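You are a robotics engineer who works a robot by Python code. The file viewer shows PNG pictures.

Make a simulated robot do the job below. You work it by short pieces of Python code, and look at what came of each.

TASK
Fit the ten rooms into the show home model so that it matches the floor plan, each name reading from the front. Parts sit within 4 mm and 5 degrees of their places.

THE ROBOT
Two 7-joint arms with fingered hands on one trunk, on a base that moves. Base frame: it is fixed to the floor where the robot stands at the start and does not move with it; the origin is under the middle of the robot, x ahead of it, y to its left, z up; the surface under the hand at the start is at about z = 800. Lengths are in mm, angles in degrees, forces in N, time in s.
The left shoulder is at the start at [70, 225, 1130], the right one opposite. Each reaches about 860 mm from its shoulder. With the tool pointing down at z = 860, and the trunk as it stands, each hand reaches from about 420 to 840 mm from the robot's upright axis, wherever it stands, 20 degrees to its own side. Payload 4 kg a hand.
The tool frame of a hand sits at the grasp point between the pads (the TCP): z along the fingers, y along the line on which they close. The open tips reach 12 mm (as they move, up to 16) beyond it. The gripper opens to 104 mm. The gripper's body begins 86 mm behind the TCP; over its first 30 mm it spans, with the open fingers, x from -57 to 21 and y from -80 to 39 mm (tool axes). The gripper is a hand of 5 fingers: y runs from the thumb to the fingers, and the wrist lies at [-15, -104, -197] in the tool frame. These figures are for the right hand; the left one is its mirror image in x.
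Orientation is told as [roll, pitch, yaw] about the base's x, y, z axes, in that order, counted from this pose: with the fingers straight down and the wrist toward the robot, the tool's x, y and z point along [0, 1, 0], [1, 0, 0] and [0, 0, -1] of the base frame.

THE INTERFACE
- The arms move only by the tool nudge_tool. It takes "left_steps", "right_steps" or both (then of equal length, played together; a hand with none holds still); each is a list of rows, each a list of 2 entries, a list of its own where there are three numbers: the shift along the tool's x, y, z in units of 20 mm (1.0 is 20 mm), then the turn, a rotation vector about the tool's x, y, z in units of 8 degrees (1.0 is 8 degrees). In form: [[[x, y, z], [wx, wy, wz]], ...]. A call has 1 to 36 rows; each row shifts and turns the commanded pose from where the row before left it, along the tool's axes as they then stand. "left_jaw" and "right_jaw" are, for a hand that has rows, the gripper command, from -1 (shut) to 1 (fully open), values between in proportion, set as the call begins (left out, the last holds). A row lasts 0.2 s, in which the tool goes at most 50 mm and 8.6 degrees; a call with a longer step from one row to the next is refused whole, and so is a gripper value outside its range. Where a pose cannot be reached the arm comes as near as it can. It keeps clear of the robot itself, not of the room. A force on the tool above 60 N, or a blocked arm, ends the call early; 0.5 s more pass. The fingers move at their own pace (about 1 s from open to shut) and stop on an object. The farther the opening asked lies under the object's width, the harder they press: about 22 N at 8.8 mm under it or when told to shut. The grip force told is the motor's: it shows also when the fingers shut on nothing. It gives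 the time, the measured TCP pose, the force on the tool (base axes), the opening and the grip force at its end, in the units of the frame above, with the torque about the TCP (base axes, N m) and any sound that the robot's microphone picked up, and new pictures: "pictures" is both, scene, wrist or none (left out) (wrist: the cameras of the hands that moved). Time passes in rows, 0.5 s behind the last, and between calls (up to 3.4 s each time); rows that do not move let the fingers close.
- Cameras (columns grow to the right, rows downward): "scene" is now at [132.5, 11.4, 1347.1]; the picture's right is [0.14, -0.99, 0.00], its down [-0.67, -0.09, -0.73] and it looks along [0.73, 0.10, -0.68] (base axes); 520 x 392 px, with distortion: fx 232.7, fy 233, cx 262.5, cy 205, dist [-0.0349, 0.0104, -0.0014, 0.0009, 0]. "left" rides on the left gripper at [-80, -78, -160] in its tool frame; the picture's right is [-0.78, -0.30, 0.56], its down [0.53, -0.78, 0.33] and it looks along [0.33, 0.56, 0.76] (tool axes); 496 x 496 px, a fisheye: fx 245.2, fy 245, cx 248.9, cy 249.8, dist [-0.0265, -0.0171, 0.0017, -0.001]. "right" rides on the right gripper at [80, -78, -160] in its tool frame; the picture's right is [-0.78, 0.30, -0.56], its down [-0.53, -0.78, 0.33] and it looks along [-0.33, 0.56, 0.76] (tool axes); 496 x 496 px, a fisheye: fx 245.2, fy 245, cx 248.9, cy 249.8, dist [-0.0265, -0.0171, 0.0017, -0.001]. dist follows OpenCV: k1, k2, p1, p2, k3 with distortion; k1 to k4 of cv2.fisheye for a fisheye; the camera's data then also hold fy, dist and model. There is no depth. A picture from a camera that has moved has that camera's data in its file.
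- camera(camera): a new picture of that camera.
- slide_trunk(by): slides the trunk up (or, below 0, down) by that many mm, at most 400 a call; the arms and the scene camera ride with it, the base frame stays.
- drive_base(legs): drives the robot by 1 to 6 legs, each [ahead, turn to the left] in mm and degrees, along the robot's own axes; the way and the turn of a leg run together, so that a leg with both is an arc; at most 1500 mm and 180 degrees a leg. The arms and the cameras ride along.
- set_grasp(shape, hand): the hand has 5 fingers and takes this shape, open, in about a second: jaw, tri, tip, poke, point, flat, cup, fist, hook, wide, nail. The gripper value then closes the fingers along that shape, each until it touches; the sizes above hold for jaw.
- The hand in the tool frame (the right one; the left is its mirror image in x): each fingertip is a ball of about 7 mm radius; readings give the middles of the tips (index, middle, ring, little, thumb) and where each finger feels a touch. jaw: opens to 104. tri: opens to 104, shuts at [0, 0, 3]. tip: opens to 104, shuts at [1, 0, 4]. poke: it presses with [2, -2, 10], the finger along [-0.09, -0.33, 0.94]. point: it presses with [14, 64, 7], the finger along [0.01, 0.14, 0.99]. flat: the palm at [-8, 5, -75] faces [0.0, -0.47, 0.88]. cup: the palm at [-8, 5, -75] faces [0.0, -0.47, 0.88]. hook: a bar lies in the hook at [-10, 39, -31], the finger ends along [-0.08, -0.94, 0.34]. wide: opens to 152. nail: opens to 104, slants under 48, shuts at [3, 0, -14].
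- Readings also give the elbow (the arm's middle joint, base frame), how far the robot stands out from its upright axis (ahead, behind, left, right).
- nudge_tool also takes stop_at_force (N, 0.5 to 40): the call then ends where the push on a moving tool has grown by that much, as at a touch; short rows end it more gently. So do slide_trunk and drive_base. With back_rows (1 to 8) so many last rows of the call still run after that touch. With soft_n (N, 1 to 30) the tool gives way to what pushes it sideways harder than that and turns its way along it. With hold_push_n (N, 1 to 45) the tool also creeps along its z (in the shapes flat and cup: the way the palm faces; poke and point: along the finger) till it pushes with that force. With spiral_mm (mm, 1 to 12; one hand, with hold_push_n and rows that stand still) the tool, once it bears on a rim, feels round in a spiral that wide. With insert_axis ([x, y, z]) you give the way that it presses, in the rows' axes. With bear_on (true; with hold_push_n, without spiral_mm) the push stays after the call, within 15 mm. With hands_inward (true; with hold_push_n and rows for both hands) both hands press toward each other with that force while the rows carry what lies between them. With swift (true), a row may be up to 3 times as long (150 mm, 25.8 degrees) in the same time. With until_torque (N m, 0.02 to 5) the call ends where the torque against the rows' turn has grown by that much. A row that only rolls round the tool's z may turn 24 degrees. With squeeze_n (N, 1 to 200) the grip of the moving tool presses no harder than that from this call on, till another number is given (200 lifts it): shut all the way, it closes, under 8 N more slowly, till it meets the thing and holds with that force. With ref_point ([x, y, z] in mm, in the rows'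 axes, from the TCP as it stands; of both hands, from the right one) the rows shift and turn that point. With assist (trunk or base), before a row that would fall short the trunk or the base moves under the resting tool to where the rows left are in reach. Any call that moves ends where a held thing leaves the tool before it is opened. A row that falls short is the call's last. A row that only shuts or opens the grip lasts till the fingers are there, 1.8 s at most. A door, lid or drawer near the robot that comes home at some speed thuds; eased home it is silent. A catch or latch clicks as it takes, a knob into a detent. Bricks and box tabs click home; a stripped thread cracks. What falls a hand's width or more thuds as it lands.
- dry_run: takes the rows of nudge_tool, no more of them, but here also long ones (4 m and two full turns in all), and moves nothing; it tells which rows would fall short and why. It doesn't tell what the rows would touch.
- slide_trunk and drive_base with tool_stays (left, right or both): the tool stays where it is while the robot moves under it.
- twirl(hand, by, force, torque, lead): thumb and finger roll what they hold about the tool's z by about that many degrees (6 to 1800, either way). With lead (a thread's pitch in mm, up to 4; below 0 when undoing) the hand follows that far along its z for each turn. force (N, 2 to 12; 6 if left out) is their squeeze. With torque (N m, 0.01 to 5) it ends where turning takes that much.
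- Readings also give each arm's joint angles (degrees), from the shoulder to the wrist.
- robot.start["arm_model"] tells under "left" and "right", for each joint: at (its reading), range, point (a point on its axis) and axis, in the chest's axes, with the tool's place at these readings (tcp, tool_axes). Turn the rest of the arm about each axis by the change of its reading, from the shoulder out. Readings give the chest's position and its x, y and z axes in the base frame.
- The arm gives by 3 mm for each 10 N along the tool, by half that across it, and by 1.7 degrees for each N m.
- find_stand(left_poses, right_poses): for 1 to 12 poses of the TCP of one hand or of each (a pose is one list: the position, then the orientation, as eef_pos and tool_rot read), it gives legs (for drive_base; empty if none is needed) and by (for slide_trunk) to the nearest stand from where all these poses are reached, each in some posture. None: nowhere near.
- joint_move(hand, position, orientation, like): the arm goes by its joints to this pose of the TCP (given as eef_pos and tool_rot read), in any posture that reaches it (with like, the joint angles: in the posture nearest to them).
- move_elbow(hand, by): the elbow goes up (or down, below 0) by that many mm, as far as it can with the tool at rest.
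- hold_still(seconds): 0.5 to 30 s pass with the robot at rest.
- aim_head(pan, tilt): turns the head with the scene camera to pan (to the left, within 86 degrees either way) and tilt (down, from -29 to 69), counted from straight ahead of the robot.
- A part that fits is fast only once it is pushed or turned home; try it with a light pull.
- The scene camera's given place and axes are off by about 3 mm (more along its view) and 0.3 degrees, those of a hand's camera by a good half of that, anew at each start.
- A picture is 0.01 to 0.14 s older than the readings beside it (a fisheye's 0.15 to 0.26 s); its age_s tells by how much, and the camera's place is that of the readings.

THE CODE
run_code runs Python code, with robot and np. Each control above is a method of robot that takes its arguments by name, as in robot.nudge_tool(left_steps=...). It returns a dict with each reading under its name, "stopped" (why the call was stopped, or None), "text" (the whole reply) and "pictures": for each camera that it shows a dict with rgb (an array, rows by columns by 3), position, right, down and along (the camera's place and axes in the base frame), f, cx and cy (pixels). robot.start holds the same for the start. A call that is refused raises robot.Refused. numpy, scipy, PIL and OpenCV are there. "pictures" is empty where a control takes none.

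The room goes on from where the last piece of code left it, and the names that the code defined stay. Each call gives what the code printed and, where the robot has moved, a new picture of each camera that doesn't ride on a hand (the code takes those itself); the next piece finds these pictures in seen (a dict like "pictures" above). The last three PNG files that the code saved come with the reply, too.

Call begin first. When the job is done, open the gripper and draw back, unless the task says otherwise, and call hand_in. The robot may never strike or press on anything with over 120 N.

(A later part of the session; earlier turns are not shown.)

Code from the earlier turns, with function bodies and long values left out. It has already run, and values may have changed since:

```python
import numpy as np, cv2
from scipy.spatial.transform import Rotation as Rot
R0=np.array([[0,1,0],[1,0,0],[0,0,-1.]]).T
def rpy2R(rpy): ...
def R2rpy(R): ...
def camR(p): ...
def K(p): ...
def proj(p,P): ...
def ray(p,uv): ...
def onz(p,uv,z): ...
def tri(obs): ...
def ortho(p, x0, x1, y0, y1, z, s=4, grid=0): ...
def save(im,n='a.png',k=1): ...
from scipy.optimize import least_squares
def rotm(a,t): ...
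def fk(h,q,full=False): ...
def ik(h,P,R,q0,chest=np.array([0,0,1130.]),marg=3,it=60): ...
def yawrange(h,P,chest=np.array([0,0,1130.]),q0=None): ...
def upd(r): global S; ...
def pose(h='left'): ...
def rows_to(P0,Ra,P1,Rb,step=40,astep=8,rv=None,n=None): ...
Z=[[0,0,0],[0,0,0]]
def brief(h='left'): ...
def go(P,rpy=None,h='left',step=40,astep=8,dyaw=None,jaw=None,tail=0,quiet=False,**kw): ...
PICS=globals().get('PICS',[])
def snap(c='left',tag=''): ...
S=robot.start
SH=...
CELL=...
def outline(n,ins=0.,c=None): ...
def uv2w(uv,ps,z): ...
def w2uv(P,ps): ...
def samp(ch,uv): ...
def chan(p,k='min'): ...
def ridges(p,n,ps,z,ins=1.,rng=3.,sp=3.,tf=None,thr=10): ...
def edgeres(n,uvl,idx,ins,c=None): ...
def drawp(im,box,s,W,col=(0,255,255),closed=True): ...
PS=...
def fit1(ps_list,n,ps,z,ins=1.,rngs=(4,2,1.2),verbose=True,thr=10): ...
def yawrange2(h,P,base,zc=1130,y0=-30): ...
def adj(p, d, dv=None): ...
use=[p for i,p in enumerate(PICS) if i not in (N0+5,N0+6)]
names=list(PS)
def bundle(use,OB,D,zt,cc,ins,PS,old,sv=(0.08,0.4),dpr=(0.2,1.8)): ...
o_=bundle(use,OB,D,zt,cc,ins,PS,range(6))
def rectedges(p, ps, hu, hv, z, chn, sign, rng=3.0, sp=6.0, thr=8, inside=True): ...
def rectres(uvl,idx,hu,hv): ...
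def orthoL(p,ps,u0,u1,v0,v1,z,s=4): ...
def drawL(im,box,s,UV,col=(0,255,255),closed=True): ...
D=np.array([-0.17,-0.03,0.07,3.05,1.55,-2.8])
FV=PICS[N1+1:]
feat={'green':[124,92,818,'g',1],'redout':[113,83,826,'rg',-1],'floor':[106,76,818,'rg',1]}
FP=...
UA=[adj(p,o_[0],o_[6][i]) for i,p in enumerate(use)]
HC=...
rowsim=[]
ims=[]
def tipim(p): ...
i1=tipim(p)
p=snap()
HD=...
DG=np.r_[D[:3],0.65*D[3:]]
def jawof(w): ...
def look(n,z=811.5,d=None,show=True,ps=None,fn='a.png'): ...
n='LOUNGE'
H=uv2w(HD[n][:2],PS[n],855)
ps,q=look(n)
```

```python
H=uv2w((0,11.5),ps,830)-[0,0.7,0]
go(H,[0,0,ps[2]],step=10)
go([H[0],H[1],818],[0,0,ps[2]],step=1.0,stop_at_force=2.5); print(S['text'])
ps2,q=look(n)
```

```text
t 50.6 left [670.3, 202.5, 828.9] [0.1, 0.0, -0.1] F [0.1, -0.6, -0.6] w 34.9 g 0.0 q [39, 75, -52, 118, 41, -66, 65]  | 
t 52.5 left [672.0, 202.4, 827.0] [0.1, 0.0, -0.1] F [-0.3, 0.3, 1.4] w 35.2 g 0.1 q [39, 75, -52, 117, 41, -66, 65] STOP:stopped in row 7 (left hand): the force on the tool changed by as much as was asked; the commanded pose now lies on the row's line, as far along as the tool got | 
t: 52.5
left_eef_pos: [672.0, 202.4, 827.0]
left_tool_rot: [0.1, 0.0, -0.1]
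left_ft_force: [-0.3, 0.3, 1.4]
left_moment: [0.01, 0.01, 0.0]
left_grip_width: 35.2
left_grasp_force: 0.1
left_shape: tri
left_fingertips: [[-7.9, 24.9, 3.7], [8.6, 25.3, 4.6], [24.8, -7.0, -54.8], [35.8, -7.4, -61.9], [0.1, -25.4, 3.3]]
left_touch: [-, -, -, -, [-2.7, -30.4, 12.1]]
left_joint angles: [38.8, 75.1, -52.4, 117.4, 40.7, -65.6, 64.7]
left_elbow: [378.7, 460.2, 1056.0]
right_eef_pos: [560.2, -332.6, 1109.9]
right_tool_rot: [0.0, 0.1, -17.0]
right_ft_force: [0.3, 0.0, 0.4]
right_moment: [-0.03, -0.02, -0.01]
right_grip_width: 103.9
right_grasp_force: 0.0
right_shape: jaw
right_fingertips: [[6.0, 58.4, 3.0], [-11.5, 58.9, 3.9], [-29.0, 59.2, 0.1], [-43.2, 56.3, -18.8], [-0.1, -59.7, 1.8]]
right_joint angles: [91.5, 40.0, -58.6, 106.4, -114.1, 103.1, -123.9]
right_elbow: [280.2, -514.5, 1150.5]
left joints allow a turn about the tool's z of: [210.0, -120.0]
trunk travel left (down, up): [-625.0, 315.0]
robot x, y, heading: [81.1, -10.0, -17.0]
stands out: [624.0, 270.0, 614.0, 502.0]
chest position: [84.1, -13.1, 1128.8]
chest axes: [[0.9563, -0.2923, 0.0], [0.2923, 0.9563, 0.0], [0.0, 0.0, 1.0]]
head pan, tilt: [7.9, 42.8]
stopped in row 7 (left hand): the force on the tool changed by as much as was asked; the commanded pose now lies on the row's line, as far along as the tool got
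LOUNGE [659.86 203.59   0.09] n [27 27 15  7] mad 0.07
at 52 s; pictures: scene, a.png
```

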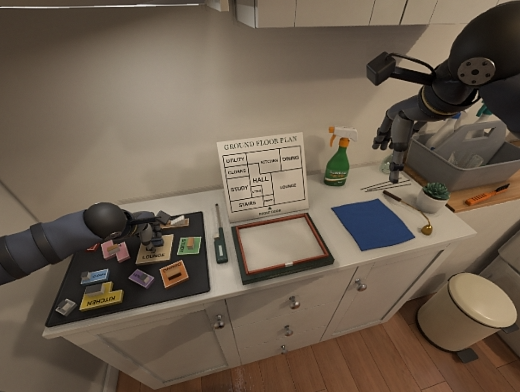

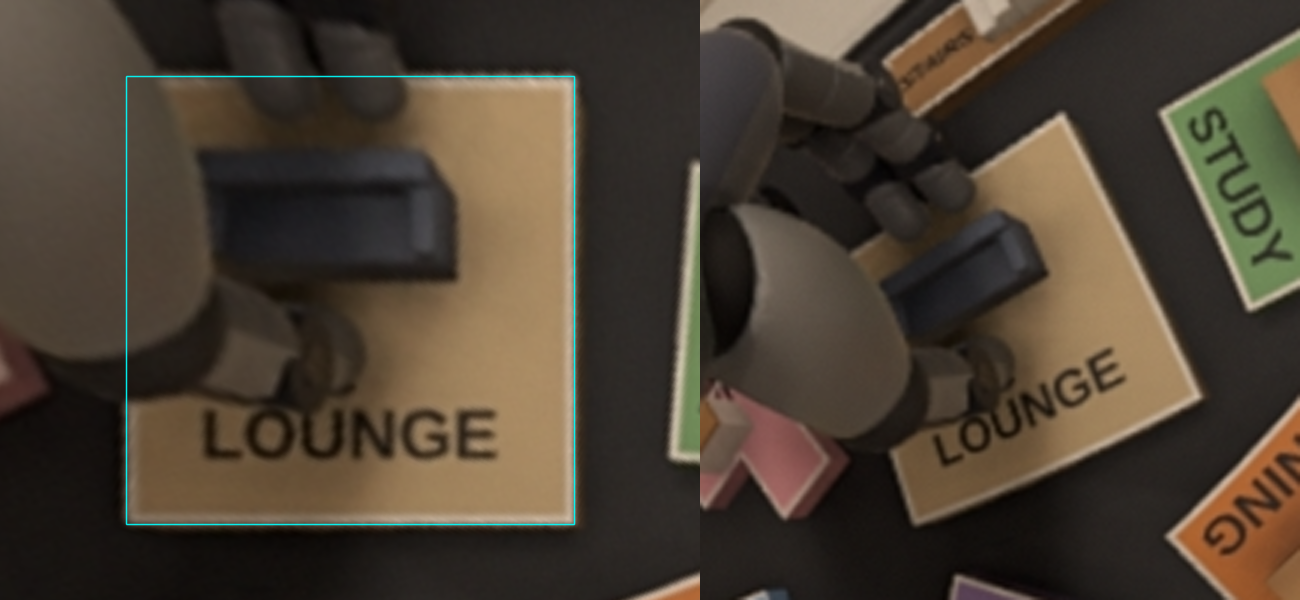

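```python
Ms=[p['tcp'][1].T@camR(p) for p in PICS if p['cam']=='left']
MR=Rot.from_matrix(Ms).mean().as_matrix(); Mt=np.mean([p['tcp'][1].T@(p['position']-p['tcp'][0]) for p in PICS],0)
print(MR.T,Mt)
open('t.py','w').write('''
INS=1.15
def toolcam(p,d=None):
    # the picture as a camera in a level hand frame: origin TCP, axes as base axes at yaw 0 (x = tool y, y = tool x, z = -tool z)
    d=DG if d is None else d
    q=dict(p); Rn=R0@MR; q.update(right=Rn[:,0],down=Rn[:,1],along=Rn[:,2],position=R0@Mt); return adj(q,d)
def T6(x):
    # x: X,Y,yaw,z,tilt about u,tilt about v -> rotation (columns u,v,n), origin
    t=np.radians(x[2]); B=np.array([[np.sin(t),-np.cos(t),0],[np.cos(t),np.sin(t),0],[0,0,1]]).T
    return B@Rot.from_rotvec(np.radians([x[4],x[5],0])).as_matrix(),np.array([x[0],x[1],x[3]])
def tf6(x):
    B,o=T6(x); return lambda Q:o+np.asarray(Q)@B[:,:2].T
def hit6(pos,rr,x):
    B,o=T6(x); t=((o-pos)@B[:,2])/(rr@B[:,2]); return ((pos+rr*t[:,None])-o)@B[:,:2]
def rob(e): return np.sign(e)*np.sqrt(np.log1p(e*e))
def fit6(q,n,x0,sz=2.,st=2.,rngs=(4,2,1.2),verbose=True,thr=10):
    x0=np.array(x0,float); x=x0.copy()
    for k,rg in enumerate(rngs):
        o=ridges(q,n,None,None,INS,rg,sp=2,tf=tf6(x),thr=thr); rr=ray(q,o[:,1:3]); idx=o[:,0].astype(int)
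        f=0.2 if k==0 and len(rngs)>1 else 1
        r=least_squares(lambda x:np.r_[0.6*rob(edgeres(n,hit6(q['position'],rr,x),idx,INS)/0.25),(x[3]-x0[3])/sz/f,(x[4:]-x0[4:])/st/f,(x[:3]-x0[:3])/20],x); x=r.x
    sd=np.sqrt(np.diag(np.linalg.inv(r.jac.T@r.jac)))
    if verbose: print(' ',n,x,'sd',sd,'n',np.bincount(idx),'mad',np.median(np.abs(edgeres(n,hit6(q['position'],rr,x),idx,INS))).round(2))
    return x
def rel(ps,z,P,yaw):
    c,s=np.cos(np.radians(yaw)),np.sin(np.radians(yaw)); d=np.array(ps[:2])-P[:2]
    return np.array([c*d[0]+s*d[1],-s*d[0]+c*d[1],ps[2]-yaw,z-P[2],0,0])
''')
exec(open('t.py').read())
for p in PICS[-2:]:
    q=toolcam(p); x0=rel(ps,812,p['tcp'][0],0); print(x0)
    fit6(q,n,x0,5,0.2); fit6(q,n,x0,5,3)
```

```text
[[-0.78 -0.3   0.56]
 [ 0.53 -0.78  0.33]
 [ 0.33  0.56  0.76]] [ -79.66  -77.65 -159.98]
[-10.79   1.     0.04 -44.6    0.     0.  ]
  LOUNGE [-11.19  -0.29   0.15 -44.72   0.03  -0.06] sd [0.08 0.09 0.09 0.22 0.15 0.15] n [40 40 40 26] mad 0.04
  LOUNGE [-11.2   -0.3    0.13 -44.68   0.03  -0.14] sd [0.09 0.11 0.1  0.3  0.24 0.23] n [40 40 40 26] mad 0.04
[-13.39   0.8    0.04 -15.     0.     0.  ]
  LOUNGE [-11.81  -0.16   0.24 -14.91   0.04   0.02] sd [0.08 0.1  0.11 0.21 0.15 0.16] n [40 40 22 10] mad 0.03
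  LOUNGE [-11.78  -0.12   0.24 -15.01   0.16   0.14] sd [0.1  0.13 0.12 0.29 0.28 0.32] n [40 40 22 10] mad 0.03
at 52 s; pictures: none, as the robot has not moved
```

```python
D=np.r_[-0.17,-0.03,0.07,MR.T@np.array([-2.5,-3.5,-2.8])]; DG=D.copy(); print(D)
ZT=814.3
for k in feat: feat[k][2]+=2.8
x=fit6(toolcam(PICS[-1]),n,rel(ps,ZT,PICS[-1]['tcp'][0],0),3,0.2)
def nud(d=(0,0,0),dyaw=0,n=1,tail=0,h='left',tilt=(0,0),quiet=False,**kw):
    # relative move in base axes
    P0,Ra=pose(h); rv=np.radians([tilt[0],tilt[1],dyaw])
    rows=rows_to(P0,Ra,P0+np.array(d,float),None,rv=rv,n=n)+[Z]*tail
    a=dict(kw); j=a.pop('jaw',None); a[h+'_steps']=rows
    if j is not None: a[h+'_jaw']=j
    upd(robot.nudge_tool(**a))
    if not quiet: brief(h)
    if h+'_touch' in S and not quiet: print('   touch',S[h+'_touch'],S.get(h+'_mean force'))
    return S
nud((-1.5,0,0.8))
nud(tail=5,jaw=-1,squeeze_n=10); print(S['left_fingertips'])
def inhand(n,x0,sz=1.5,st=2,show=True,fn='a.png',**kw):
    p=snap(); chan(p,'b'); q=toolcam(p); x=fit6(q,n,x0,sz,st,**kw)
    if show:
        im=cv2.resize(p['rgb'],None,fx=4,fy=4,interpolation=cv2.INTER_CUBIC)
        V=outline(n,0.3); V=np.vstack([np.linspace(V[i],V[(i+1)%len(V)],10) for i in range(len(V))])
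        cv2.polylines(im,[np.round(((proj(q,tf6(x)(V))+.5)*4-.5)*16).astype(np.int32)],True,(0,255,255),1,cv2.LINE_AA,4)
        save(im[200*4:420*4,170*4:400*4],fn)
    return x
x=inhand(n,x,show=False)
nud((0,0,25),n=4,tail=2)
x=inhand(n,x)
```

```text
[-0.17 -0.03  0.07  1.41  0.45 -4.91]
  LOUNGE [-12.93  -1.05   0.24 -12.06   0.04   0.02] sd [0.08 0.1  0.11 0.21 0.15 0.16] n [40 40 22 10] mad 0.03
t 52.9 left [668.9, 204.1, 827.1] [0.1, 0.0, -0.1] F [-0.6, -0.2, -0.7] w 35.1 g 0.1 q [39, 76, -52, 118, 41, -66, 65]  | 
t 55.0 left [669.1, 204.1, 827.0] [0.1, -0.1, -0.1] F [-0.5, -0.4, -0.5] w 13.0 g 10.1 q [39, 75, -52, 118, 41, -66, 65]  | 
   touch [[-9.1, 9.7, 4.0], [8.5, 8.3, 4.1], None, None, [-0.6, -9.2, 2.9]] [0.03, -0.19, 0.13]
[[-7.4, 14.0, 4.0], [9.0, 14.0, 4.0], [24.2, -7.2, -62.5], [36.8, -7.0, -67.6], [-0.8, -13.3, 3.3]]
  LOUNGE [-11.31  -1.88   2.02 -12.74   0.01   0.13] sd [0.11 0.13 0.12 0.31 0.34 0.36] n [40 40 18 15] mad 0.02
t 56.3 left [669.1, 202.5, 851.0] [0.1, 0.0, -0.1] F [0.1, -0.8, -1.1] w 12.9 g 10.4 q [41, 76, -51, 119, 44, -68, 63]  | 
   touch [[-8.7, 10.4, 4.0], [8.5, 9.1, 4.5], None, None, [0.3, -9.1, 3.9]] [-0.38, 0.25, -0.52]
  LOUNGE [-11.47  -1.55   1.29 -12.51  -0.84  -0.12] sd [0.11 0.14 0.12 0.31 0.34 0.35] n [40 40 18 15] mad 0.03
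at 56 s; pictures: scene, a.png
```

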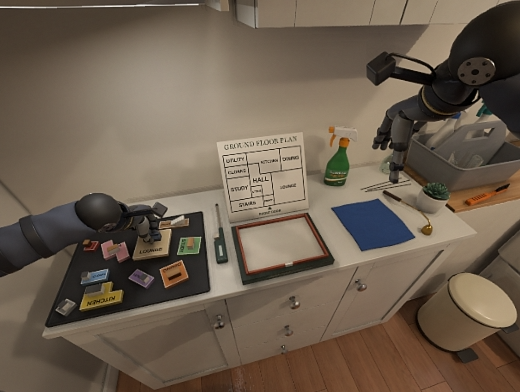

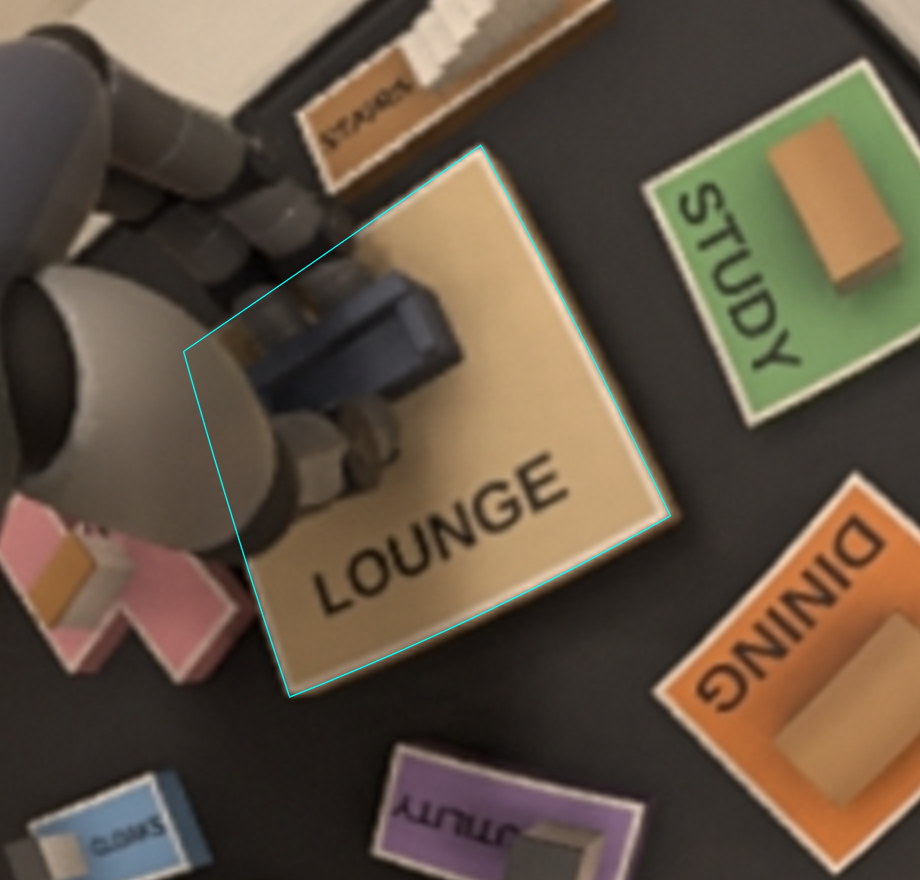

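```python
def nominal(n):
    V=np.array(SH[n],float).max(0); return (np.array(CELL[n])+V/2)*30-[105,75]
def handfor(x,ps):
    # TCP xy and yaw that put the held tile (hand-frame pose x) at world pose ps
    yaw=ps[2]-x[2]; yaw=(yaw+180)%360-180; c,s=np.cos(np.radians(yaw)),np.sin(np.radians(yaw))
    return np.array(ps[:2])-[c*x[0]-s*x[1],s*x[0]+c*x[1]],yaw
def tgtw(uv): return np.r_[uv2w(uv,FP,0)[:2],FP[2]]
nud((0,0,45),n=3)
xy,yaw=handfor(x,tgtw(nominal(n)+[-3,3]))
go([*xy,896],[0,0,yaw],step=25,astep=5); p0=snap()
go([*xy,862],[0,0,yaw],step=10,tail=2)
x=inhand(n,x,show=False); p=PICS[-1]
save(p['rgb'],'a.png',3)
```

```text
t 57.3 left [669.8, 202.6, 896.9] [0.1, -0.1, -0.1] F [-0.9, 0.9, -0.5] w 12.9 g 9.9 q [45, 77, -47, 121, 50, -74, 60]  | 
   touch [[-8.6, 10.4, 4.5], [8.3, 9.0, 3.4], None, None, [-0.4, -8.5, 2.5]] None
t 61.3 left [609.1, -205.5, 896.4] [-0.3, -0.1, 4.1] F [1.0, 0.8, -1.1] w 12.9 g 9.8 q [71, 6, -74, 91, 33, -107, 91]  | 
t 62.6 left [606.3, -204.0, 860.8] [0.0, 0.6, 4.1] F [-0.2, -0.1, -0.4] w 12.9 g 9.8 q [71, 7, -80, 91, 34, -103, 95]  | 
  LOUNGE [-11.64  -1.33  -0.49 -12.97   1.32  -0.98] sd [0.17 0.34 0.13 0.96 0.44 0.76] n [40 40  2 13] mad 0.02
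at 63 s; pictures: scene, a.png
```

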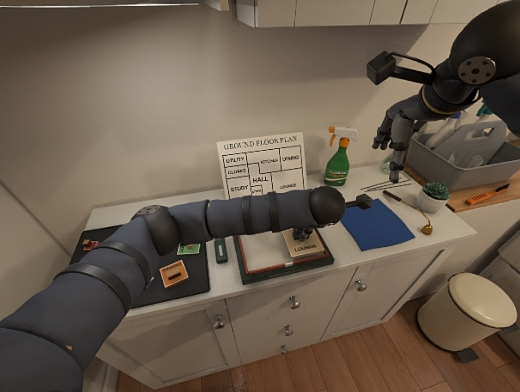

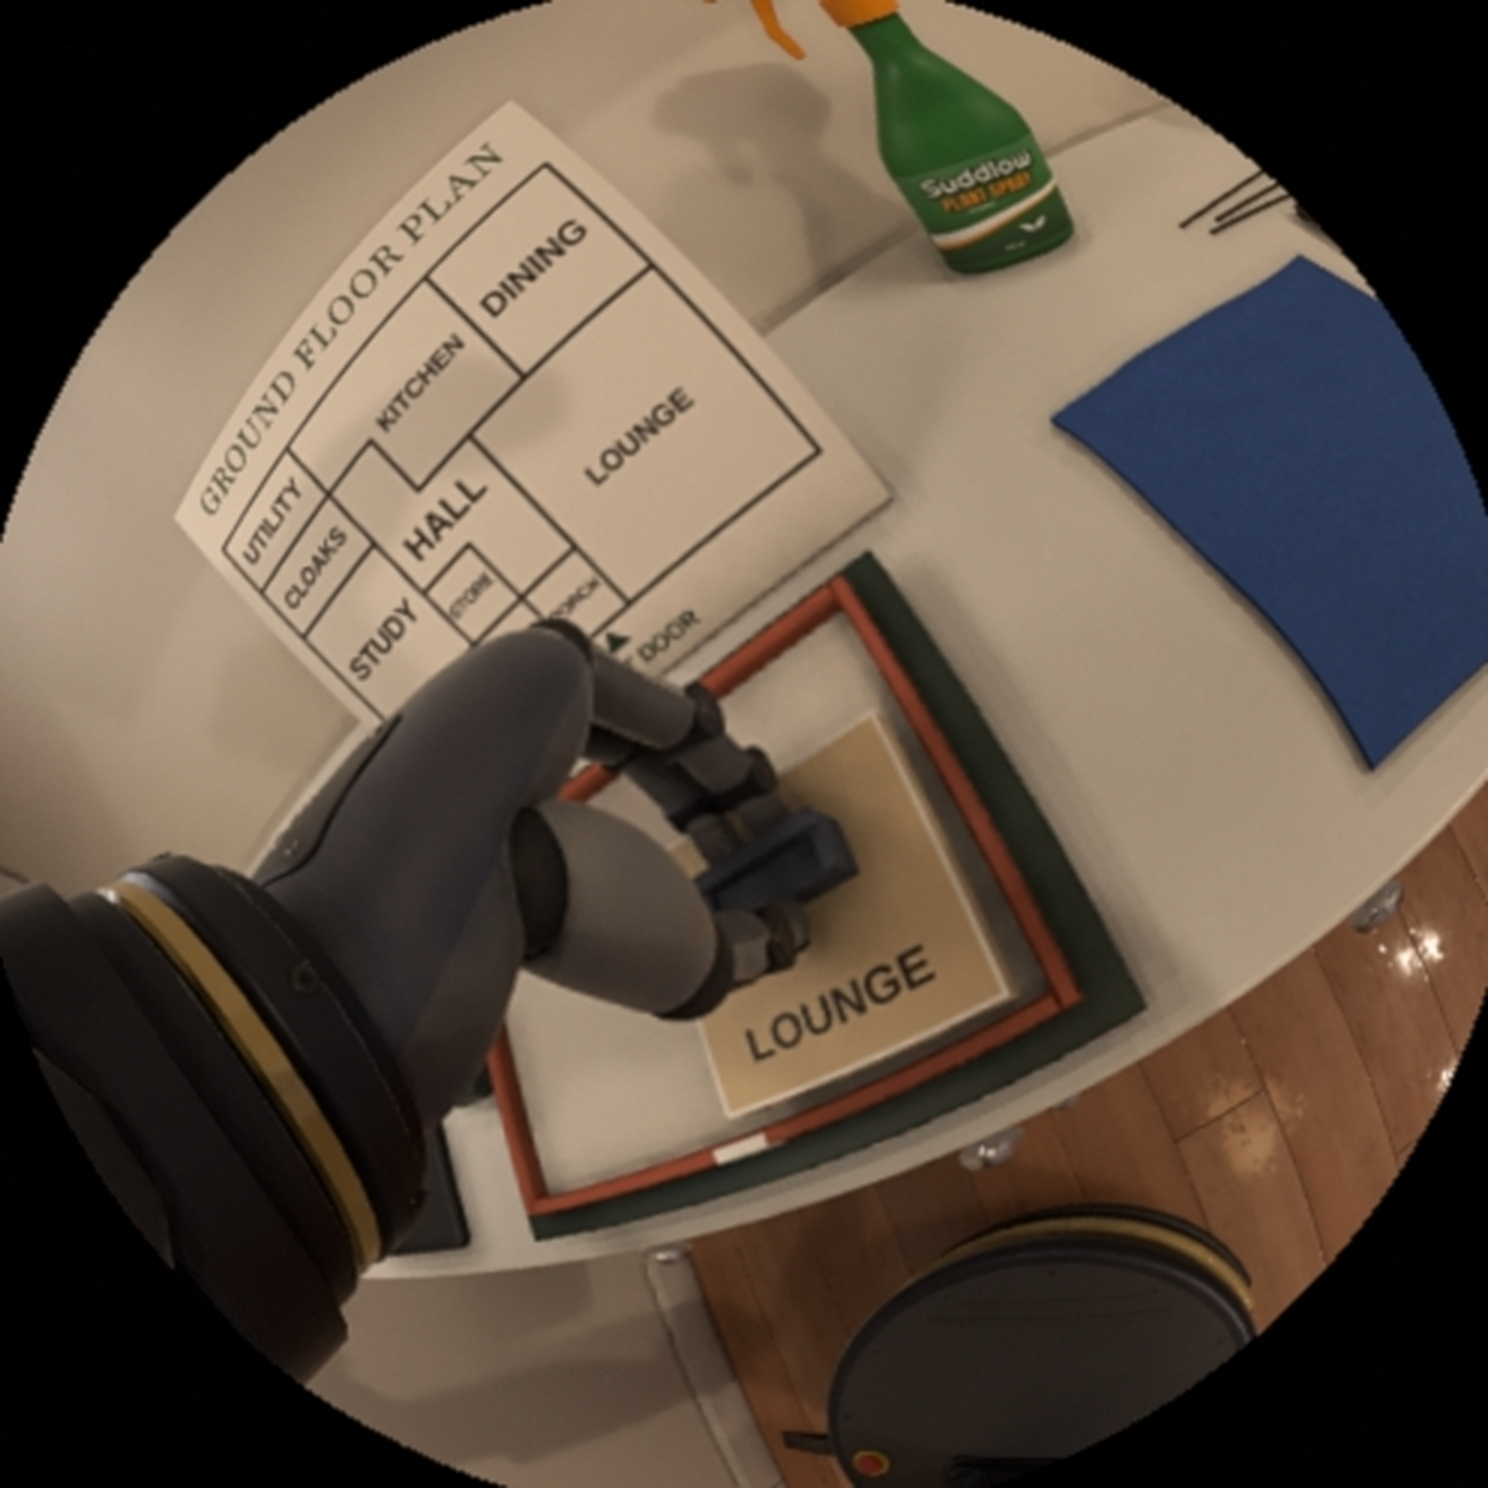

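```python
open('g.py','w').write('''
def redges(q,x,hu,hv,dz,chn,sign,side,rng=3.,sp=5.,thr=8,excl=None):
    # x: frame pose (6) with z at the wall top; side +1: camera inside that edge, -1: outside
    B,o=T6(x); o=o+B[:,2]*dz; tf=lambda Q:o+Q@B[:,:2].T
    V=np.array([(-hu,-hv),(hu,-hv),(hu,hv),(-hu,hv)]); ch=chan(q,chn); ts=np.arange(-rng-1,rng+1.01,0.25); out=[]
    cu=(q['position']-o)@B[:,:2]
    for i in range(4):
        a,b=V[i],V[(i+1)%4]; L=np.linalg.norm(b-a); e=(b-a)/L; nn=np.array([e[1],-e[0]])
        if side*((cu-a)@nn)>-3: continue
        for s in np.arange(10,L-10,sp):
            if i==0 and abs(s-L/2)<15: continue
            Q=a+e*(s+np.array([-2,-1,0,1,2.]))[:,None,None]+nn*ts[None,:,None]
            uv=proj(q,tf(Q)); c=uv[2,len(ts)//2]
            if np.hypot(*(c-[248,248]))>242: continue
            if excl is not None and excl[int(np.clip(c[1],0,495)),int(np.clip(c[0],0,495))]: continue
            pr=samp(ch,uv).mean(0); g=sign*(pr[4:]-pr[:-4]); j=np.argmax(g)
            if j<1 or j>len(g)-2 or g[j]<thr: continue
            t=ts[j+2]+0.25*0.5*(g[j-1]-g[j+1])/(g[j-1]-2*g[j]+g[j+1]-1e-9)
            out.append((i,*proj(q,tf(a+e*s+nn*t)),g[j],t))
    return np.array(out).reshape(-1,5)
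HM=np.zeros((496,496),np.uint8)
cv2.fillPoly(HM,[(np.array([(0,870),(240,850),(380,690),(520,600),(600,600),(730,680),(800,760),(830,920),(800,990),(700,1040),(540,990),(460,1130),(400,1290),(250,1430),(0,1400)])/3).astype(np.int32)],1)
def hitdz(pos,rr,x,dz):
    B,o=T6(x); o=o+B[:,2]*dz; t=((o-pos)@B[:,2])/(rr@B[:,2]); return ((pos+rr*t[:,None])-o)@B[:,:2]
def prior_frame(p):
    # frame pose in the level hand frame from the camera's reading
    q=adj(p,D); t=toolcam(p); Rr=camR(t)@camR(q).T
    B,o=T6([*FP,ZW,0,0]); B=Rr@B; o=t['position']+Rr@(o-q['position'])
    return from_BO(B,o)
def from_BO(B,o):
    yaw=np.degrees(np.arctan2(-B[0,1]*0+B[1,1],B[0,1])); B0,_=T6([0,0,yaw,0,0,0]); rv=np.degrees(Rot.from_matrix(B0.T@B).as_rotvec())
    return np.array([o[0],o[1],yaw+rv[2],o[2],rv[0],rv[1]])
def relto(xf,xt):
    # tile pose in the frame: u,v,yaw,z over wall top,tilts
    Bf,of=T6(xf); Bt,ot=T6(xt); d=Bf.T@(ot-of); rv=np.degrees(Rot.from_matrix(Bf.T@Bt).as_rotvec())
    return np.array([d[0],d[1],rv[2],d[2],rv[0],rv[1]])
def compose(xf,r):
    Bf,of=T6(xf); return from_BO(Bf@Rot.from_rotvec(np.radians([r[4],r[5],r[2]])).as_matrix(),of+Bf@np.array([r[0],r[1],r[3]]))
def heldmask(q,n,x):
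    m=HM.copy()
    if n:
        B,o=T6(x); V=outline(n,-2)
        for dz in (0,-4,-8,-11):
            W=np.vstack([np.linspace(V[i],V[(i+1)%len(V)],8) for i in range(len(V))])
            cv2.fillPoly(m,[np.round(proj(q,o+B[:,2]*dz+W@B[:,:2].T)).astype(np.int32)],1)
    return m
def fitframe(p,n=None,xt=None,verbose=True,keys=None):
    q=toolcam(p); x0=prior_frame(p); x=x0.copy(); m=heldmask(q,n,xt)
    for c in ('rg','g'): q['_c'+c]=chan(p,c)
    for rg in (3,1.8):
        ob=[(k,redges(q,x,*f,rng=rg,excl=m)) for k,f in FE.items() if keys is None or k in keys]; ob=[(k,o,ray(q,o[:,1:3])) for k,o in ob if len(o)]
        E=lambda x:[rectres(hitdz(q['position'],rr,x,FE[k][2]),o[:,0].astype(int),*FE[k][:2]) for k,o,rr in ob]
        r=least_squares(lambda x:np.r_[0.5*rob(np.concatenate(E(x))/0.25),(x-x0)/[2,2,0.3,1,0.2,0.2]],x); x=r.x
    if verbose:
        print('  frame',x,'d',x-x0,'sd',np.sqrt(np.diag(np.linalg.inv(r.jac.T@r.jac))))
        if verbose>1:
            for (k,o,rr),e in zip(ob,E(x)): print('    ',k,{int(i):(int((o[:,0]==i).sum()),float(np.median(e[o[:,0]==i]).round(2))) for i in np.unique(o[:,0])})
    return x,ob
''')
exec(open('g.py').read())
ZW=833.0
FE={'green':[124.97,92.96,-10.67,'g',1,1],'redout':[111.7,81.74,0,'rg',-1,1],'floor':[106.4,76.17,-7.35,'rg',1,1],
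    'redin':[105.8,75.8,0,'rg',1,-1],'redfoot':[111.7,81.74,-10.67,'rg',-1,-1],'greenfoot':[124.97,92.96,-30,'g',1,-1]}
for pp in (FV[1],FV[5],p0,p):
    xf,ob=fitframe(pp,n if pp in (p0,p) else None,x,verbose=2) if False else fitframe(pp,n if (pp is p0 or pp is p) else None,x,verbose=2)
print(relto(xf,x), nominal(n))
```

```text
frame [-25.44 -36.39   0.25 -67.61  -0.28   0.22] d [1.13 0.07 0.04 0.21 0.01 0.13] sd [0.06 0.1  0.04 0.09 0.1  0.1 ]
     green {0: (40, 0.04), 1: (34, -0.07), 2: (32, -0.03), 3: (19, 0.03)}
     redout {0: (35, 0.02), 1: (29, 0.04), 2: (28, 0.03), 3: (16, -0.05)}
     floor {0: (33, -0.03), 1: (27, 0.41)}
  frame [ 19.44  -3.01  90.6  -68.51   0.11  -0.23] d [ 0.68 -1.33 -0.03  0.69 -0.04 -0.09] sd [0.08 0.07 0.04 0.13 0.12 0.09]
     green {0: (40, 0.03), 1: (23, -0.03), 2: (16, -0.06), 3: (34, 0.2)}
     redout {0: (35, -0.05), 1: (19, 0.1), 2: (13, -0.05), 3: (29, -0.02)}
     floor {3: (27, -0.65)}
  frame [ 13.36  57.49   1.09 -63.32   0.13   0.26] d [1.09 1.82 0.04 0.26 0.15 0.14] sd [0.08 0.08 0.05 0.13 0.13 0.09]
     green {2: (14, 0.06), 3: (13, 0.24)}
     redout {2: (10, -0.11), 3: (17, -0.12)}
     redin {0: (33, 0.47), 1: (27, 0.83)}
     redfoot {0: (35, -0.22), 1: (29, -0.16)}
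     greenfoot {0: (40, -0.01), 1: (34, 0.03)}
  frame [ 15.68  55.08   1.12 -29.22   0.55   0.15] d [ 0.76  0.46 -0.03 -0.18  0.02  0.23] sd [0.09 0.08 0.05 0.14 0.13 0.1 ]
     green {2: (14, 0.08), 3: (12, 0.11)}
     redout {2: (10, -0.52), 3: (7, -0.58)}
     redin {0: (27, 0.6), 1: (27, 0.89)}
     redfoot {0: (35, -0.22), 1: (29, -0.11)}
     greenfoot {0: (40, 0.04), 1: (34, 0.05)}
[ 55.82 -28.26  -1.61  16.67   0.76  -1.16] [ 60. -30.]
at 63 s; pictures: none, as the robot has not moved
```

```python
FE['redin'][:2]=[106.5,76.4]; FE['redfoot'][:2]=[111.55,81.55]; del FE['floor']
open('s.py','w').write('''
def meas(n,x,show=False,sz=1.0,st=1.5,others=(),**kw):
    x=inhand(n,x,sz,st,show=False,**kw); p=PICS[-1]; xf,_=fitframe(p,n,x,verbose=False); r=relto(xf,x)
    print('  in frame',r,' off nominal',r[:2]-nominal(n))
    p['xf']=xf; p['xt']=x
    if show: showframe(p,n,x,xf)
    return x,xf,r
def showframe(p,n,x,xf,fn='a.png'):
    q=toolcam(p); im=cv2.resize(p['rgb'],None,fx=5,fy=5,interpolation=cv2.INTER_CUBIC)
    def dr(V,xx,col):
        V=np.vstack([np.linspace(V[i],V[(i+1)%len(V)],12) for i in range(len(V))])
        cv2.polylines(im,[np.round(((proj(q,tf6(xx)(V))+.5)*5-.5)*16).astype(np.int32)],True,col,1,cv2.LINE_AA,4)
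    if n: dr(outline(n,0.2),x,(0,255,255))
    dr(np.array([(-106.4,-76.4),(106.4,-76.4),(106.4,76.4),(-106.4,76.4)]),xf,(0,255,0))
    save(im[190*5:420*5,170*5:400*5],fn)
def corr(x,xf,r,uv,dz=0,yaw=0,n_=None,**kw):
    # move the hand so the tile comes to uv, yaw in the frame
    dy=yaw-r[2]; Bf,of=T6(xf)
    dt=Bf[:,:2]@(np.array(uv)-r[:2]); c,s=np.cos(np.radians(dy)),np.sin(np.radians(dy))
    dh=dt[:2]-(np.array([c*x[0]-s*x[1],s*x[0]+c*x[1]])-x[:2])
    hy=np.radians(S['left_tool_rot'][2]); dw=[np.cos(hy)*dh[0]-np.sin(hy)*dh[1],np.sin(hy)*dh[0]+np.cos(hy)*dh[1],dz]
    if n_ is None: n_=int(max(2,np.ceil(np.linalg.norm(dw)/4),np.ceil(abs(dy)/3)))
    return nud(dw,dy,n=n_,tail=1,**kw)
''')
exec(open('s.py').read())
r_=relto(xf,x)
corr(x,xf,r_,nominal(n)+[-1.5,1.5],dz=-4)
x,xf,r_=meas(n,x)
corr(x,xf,r_,nominal(n)+[-1.2,1.2],dz=0)
nud((0,0,-(r_[3]-3)),n=5,stop_at_force=3)
x,xf,r_=meas(n,x,show=True)
```

```text
t 63.3 left [606.1, -207.0, 856.6] [0.0, 0.4, 5.4] F [-0.5, 1.3, -1.2] w 12.9 g 10.4 q [71, 6, -80, 90, 34, -103, 96]  | 
   touch [[-7.4, 8.9, 4.5], [9.0, 9.4, 4.3], None, None, [-0.1, -9.2, 3.3]] None
  LOUNGE [-11.71  -1.44  -0.49 -12.71   1.33  -1.11] sd [0.11 0.17 0.12 0.42 0.39 0.4 ] n [40 40  4 13] mad 0.03
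  in frame [ 58.19 -29.08  -0.34  13.53   0.72  -1.34]  off nominal [-1.81  0.92]
t 64.1 left [606.3, -207.1, 858.7] [-0.1, 0.4, 6.1] F [0.1, 0.2, -0.8] w 12.9 g 10.4 q [71, 6, -80, 89, 34, -104, 96]  | 
   touch [[-7.7, 8.7, 3.4], [9.1, 9.6, 4.0], None, None, [-0.1, -8.9, 3.7]] None
t 65.4 left [606.7, -207.6, 847.5] [0.0, 0.4, 6.0] F [0.4, 0.3, -0.5] w 13.2 g 10.0 q [70, 6, -80, 89, 33, -103, 96]  | 
   touch [[-9.1, 9.3, 4.5], [9.3, 9.9, 4.4], None, None, [0.4, -8.9, 3.3]] None
  LOUNGE [-11.39  -1.79   0.81 -12.65   0.55  -0.88] sd [0.1  0.14 0.12 0.32 0.35 0.34] n [40 40  9 14] mad 0.02
  in frame [ 60.1  -28.48   1.54   3.26   0.07  -1.1 ]  off nominal [0.1  1.52]
at 65 s; pictures: scene, a.png
```

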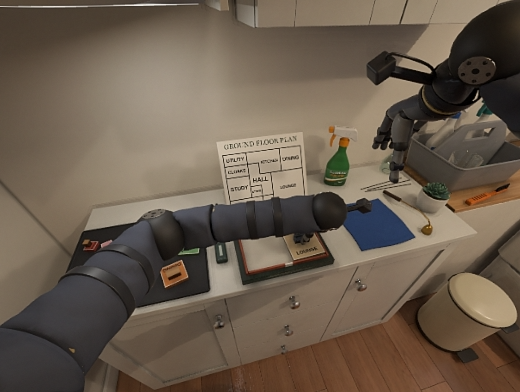

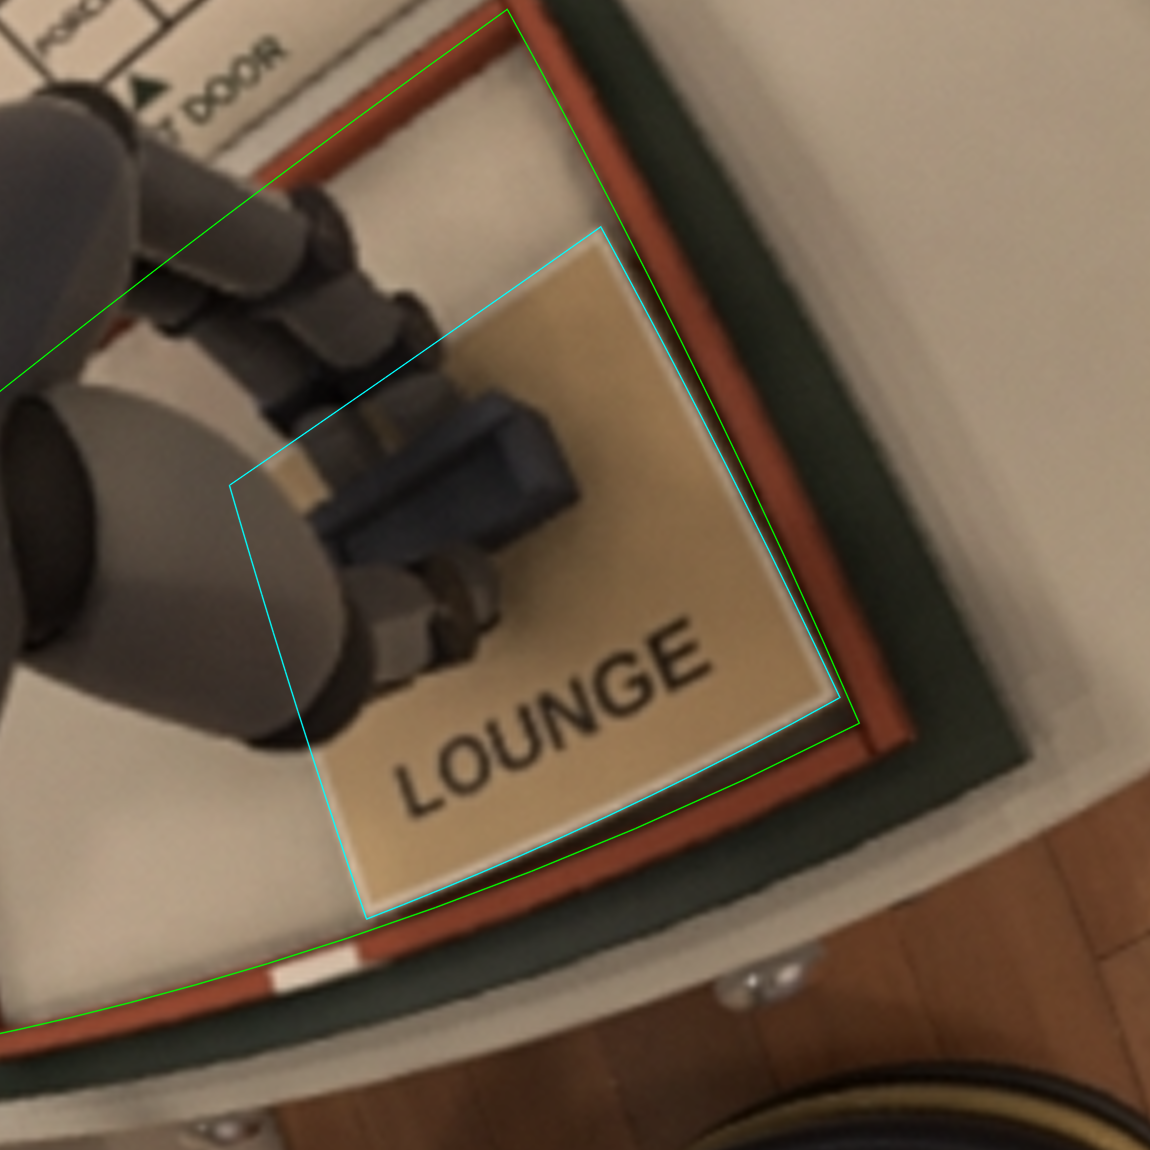

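```python
corr(x,xf,r_,nominal(n)+[0,0.5],dz=0)
x,xf,r_=meas(n,x)
nud((0,0,-8),n=10,stop_at_force=2.5)
x,xf,r_=meas(n,x,show=True)
```

```text
t 66.3 left [605.7, -206.8, 848.2] [0.0, 0.5, 4.5] F [-0.2, -0.5, -1.9] w 13.2 g 9.9 q [70, 6, -80, 89, 33, -102, 95]  | 
   touch [[-8.8, 8.8, 3.4], [9.2, 8.8, 4.0], None, None, [-0.2, -9.2, 2.9]] None
  LOUNGE [-11.36  -1.82   0.98 -12.65   0.73  -0.63] sd [0.1  0.13 0.12 0.31 0.33 0.34] n [40 40 11 14] mad 0.03
  in frame [ 59.97 -30.1    0.3    1.99   0.15  -0.93]  off nominal [-0.03 -0.1 ]
t 67.8 left [604.8, -208.2, 846.7] [0.0, 0.5, 4.5] F [-0.1, -0.4, 1.5] w 13.4 g 10.0 q [70, 6, -80, 89, 33, -102, 95] STOP:stopped in row 5 (left hand): the force on the tool changed by as much as was asked; the commanded pose now lies on the row's line, as far along as the tool got | 
   touch [[-8.6, 9.2, 4.5], [9.6, 8.7, 4.2], None, None, [-0.2, -8.5, 2.6]] None
  LOUNGE [-11.37  -1.66   1.   -12.5    0.82   0.16] sd [0.1  0.13 0.12 0.31 0.32 0.34] n [40 40 11 14] mad 0.03
  in frame [ 60.24 -29.76   0.41   1.04   0.28  -0.04]  off nominal [0.24 0.24]
at 68 s; pictures: scene, a.png
```

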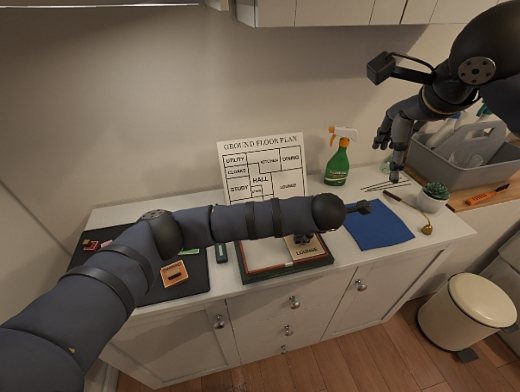

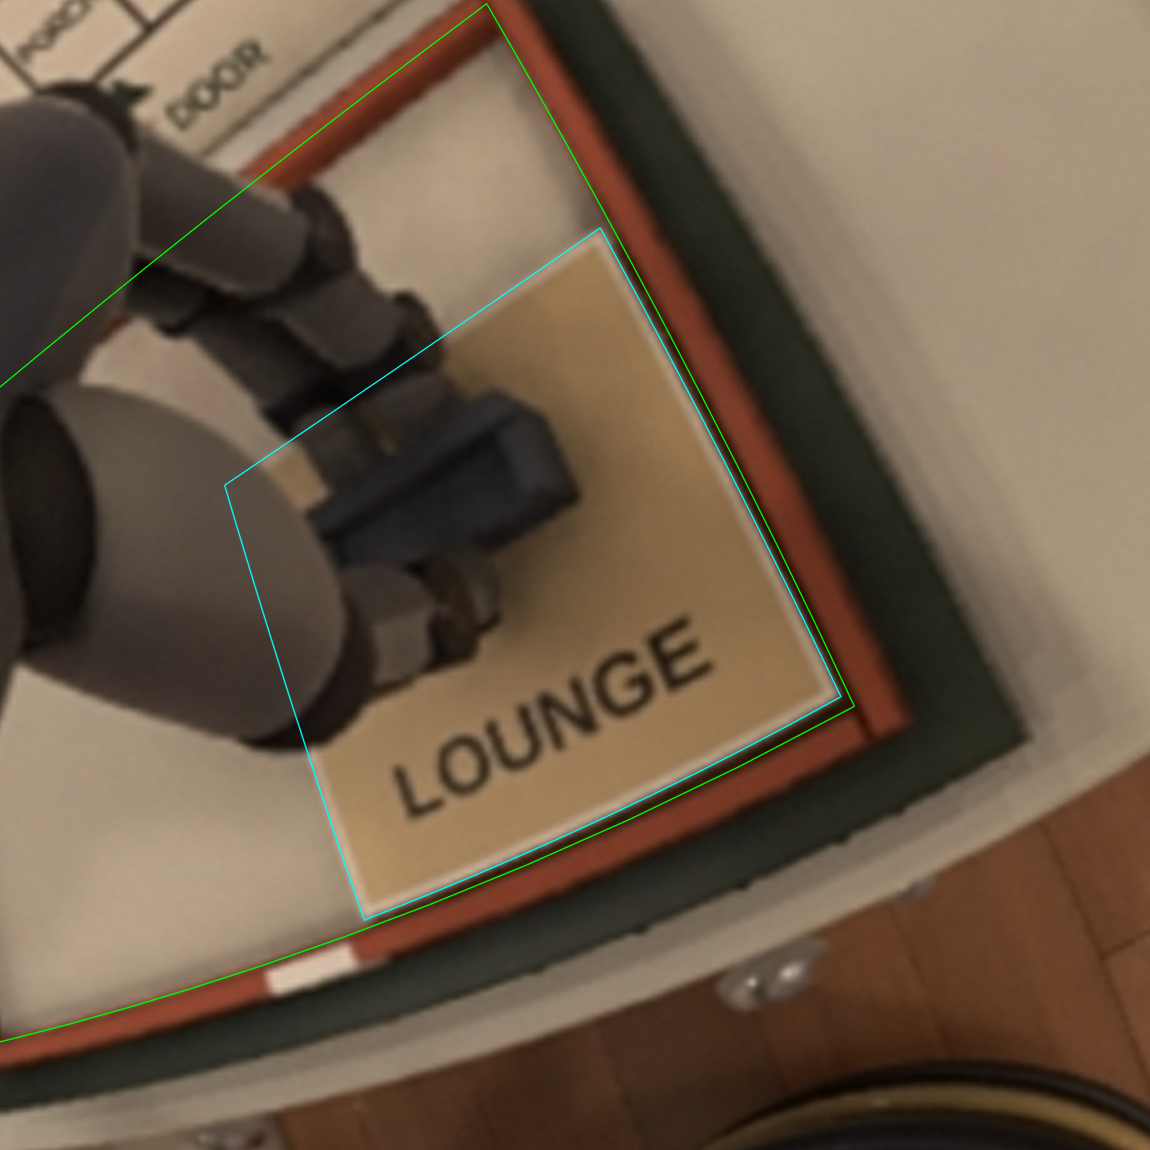

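```python
def hs(): 
    r=robot.hold_still(seconds=1.0); upd(r); print('   meanF',r.get('left_mean force'),r['left_ft_force'],r['left_moment'])
corr(x,xf,r_,nominal(n)+[1.5,-1.5],dz=0.6); hs()
x,xf,r_=meas(n,x)
corr(x,xf,r_,nominal(n)+[2.0,-2.0],dz=0); hs()
x,xf,r_=meas(n,x,show=True)
```

```text
t 68.5 left [603.7, -209.1, 847.0] [0.1, 0.4, 4.1] F [1.4, 0.8, -0.4] w 13.4 g 10.3 q [70, 6, -80, 89, 33, -102, 95]  | 
   touch [[-9.7, 9.3, 4.9], [8.8, 8.5, 3.1], None, None, [0.1, -8.9, 2.5]] None
   meanF [0.67, 0.13, -0.57] [-0.6, 0.3, -0.3] [0.01, -0.01, 0.01]
  LOUNGE [-10.86  -1.65   0.98 -13.14   0.82   0.16] sd [0.11 0.14 0.12 0.32 0.37 0.37] n [40 40 10 14] mad 0.03
  in frame [ 61.17 -31.42  -0.11   2.18  -0.     0.18]  off nominal [ 1.17 -1.42]
t 70.2 left [603.2, -209.4, 846.8] [0.1, 0.5, 4.3] F [-0.2, 1.7, -0.3] w 11.3 g 10.6 q [70, 6, -80, 89, 33, -102, 95]  | 
   touch [[-9.4, 10.1, 4.0], [9.5, 9.0, 3.3], None, None, [0.1, -8.9, 2.4]] None
   meanF [0.18, 1.84, 0.14] [0.6, 0.4, 0.4] [0.04, -0.01, 0.04]
  LOUNGE [-10.85  -1.3    1.   -13.26   0.91   0.32] sd [0.11 0.14 0.12 0.32 0.41 0.39] n [40 40  9 14] mad 0.03
  in frame [ 61.34 -31.43  -0.06   1.02   0.42   0.08]  off nominal [ 1.34 -1.43]
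at 71 s; pictures: scene, a.png
```

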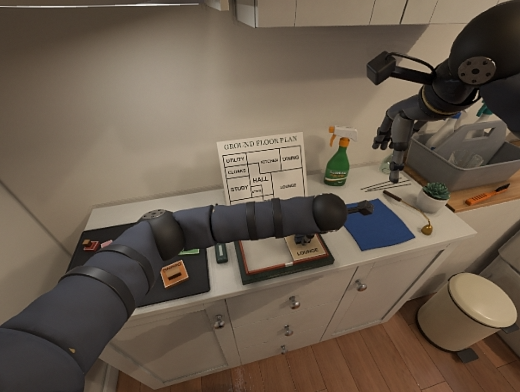

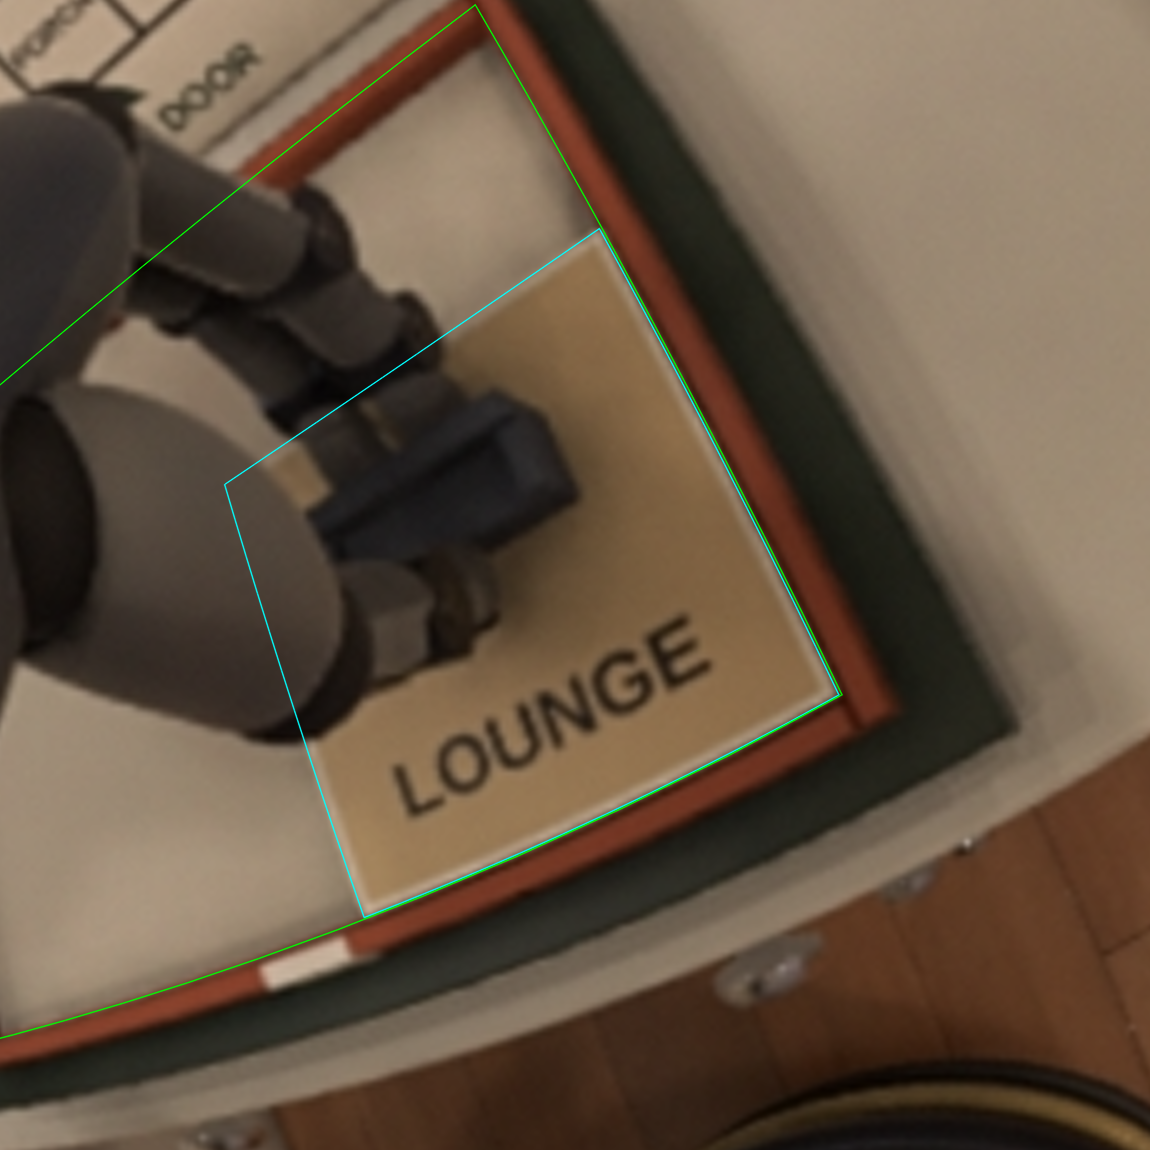

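```python
PL={}
def check(ns,show=True,fn='a.png',zt=0.8):
    p=snap(); chan(p,'b'); xf,_=fitframe(p,verbose=False); q=toolcam(p); out={}
    for m in ns:
        r0=np.array([*(PL[m][:3] if m in PL else [*nominal(m),0]),zt,0,0],float)
        try:
            xt=fit6(q,m,compose(xf,r0),0.3,0.2,rngs=(2.0,1.0),verbose=False); out[m]=relto(xf,xt)
            print('   ',m,'off',out[m][:2]-nominal(m),'yaw,z,tilt',out[m][2:])
        except Exception as e: print(m,'no fit',e)
    p['xf']=xf
    if show:
        B,o=T6(xf); s=6; us=-120+np.arange(240*s)/s; vs=90-np.arange(180*s)/s; U,V=np.meshgrid(us,vs)
        uv=proj(q,o+B[:,2]*zt+np.stack([U,V],-1)@B[:,:2].T).astype(np.float32); im=cv2.remap(p['rgb'],uv[...,0],uv[...,1],cv2.INTER_CUBIC)
        if show>1:
            for m,r in out.items():
                t=np.radians(r[2]); drawL(im,(-120,120,-90,90),s,outline(m,0)@np.array([[np.cos(t),np.sin(t)],[-np.sin(t),np.cos(t)]])+r[:2])
        save(im,fn)
    return out
nud((0,0.2,-0.3),quiet=True)
nud(tail=3,jaw=jawof(28))
nud((0,0,45),n=5,tail=1)
PL.update(check(['LOUNGE'],show=2))
```

```text
t 73.7 left [601.9, -208.1, 847.7] [0.1, 0.4, 4.1] F [0.5, 0.0, 0.0] w 26.3 g 0.1 q [70, 6, -80, 89, 33, -102, 95]  | 
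t 75.3 left [603.0, -210.3, 890.5] [0.1, 0.4, 4.1] F [0.2, -0.2, 1.4] w 26.3 g 0.3 q [76, 6, -80, 91, 39, -104, 96]  | 
    LOUNGE off [ 1.2  -1.14] yaw,z,tilt [-0.02  1.52  0.15  0.05]
at 75 s; pictures: scene, a.png
```

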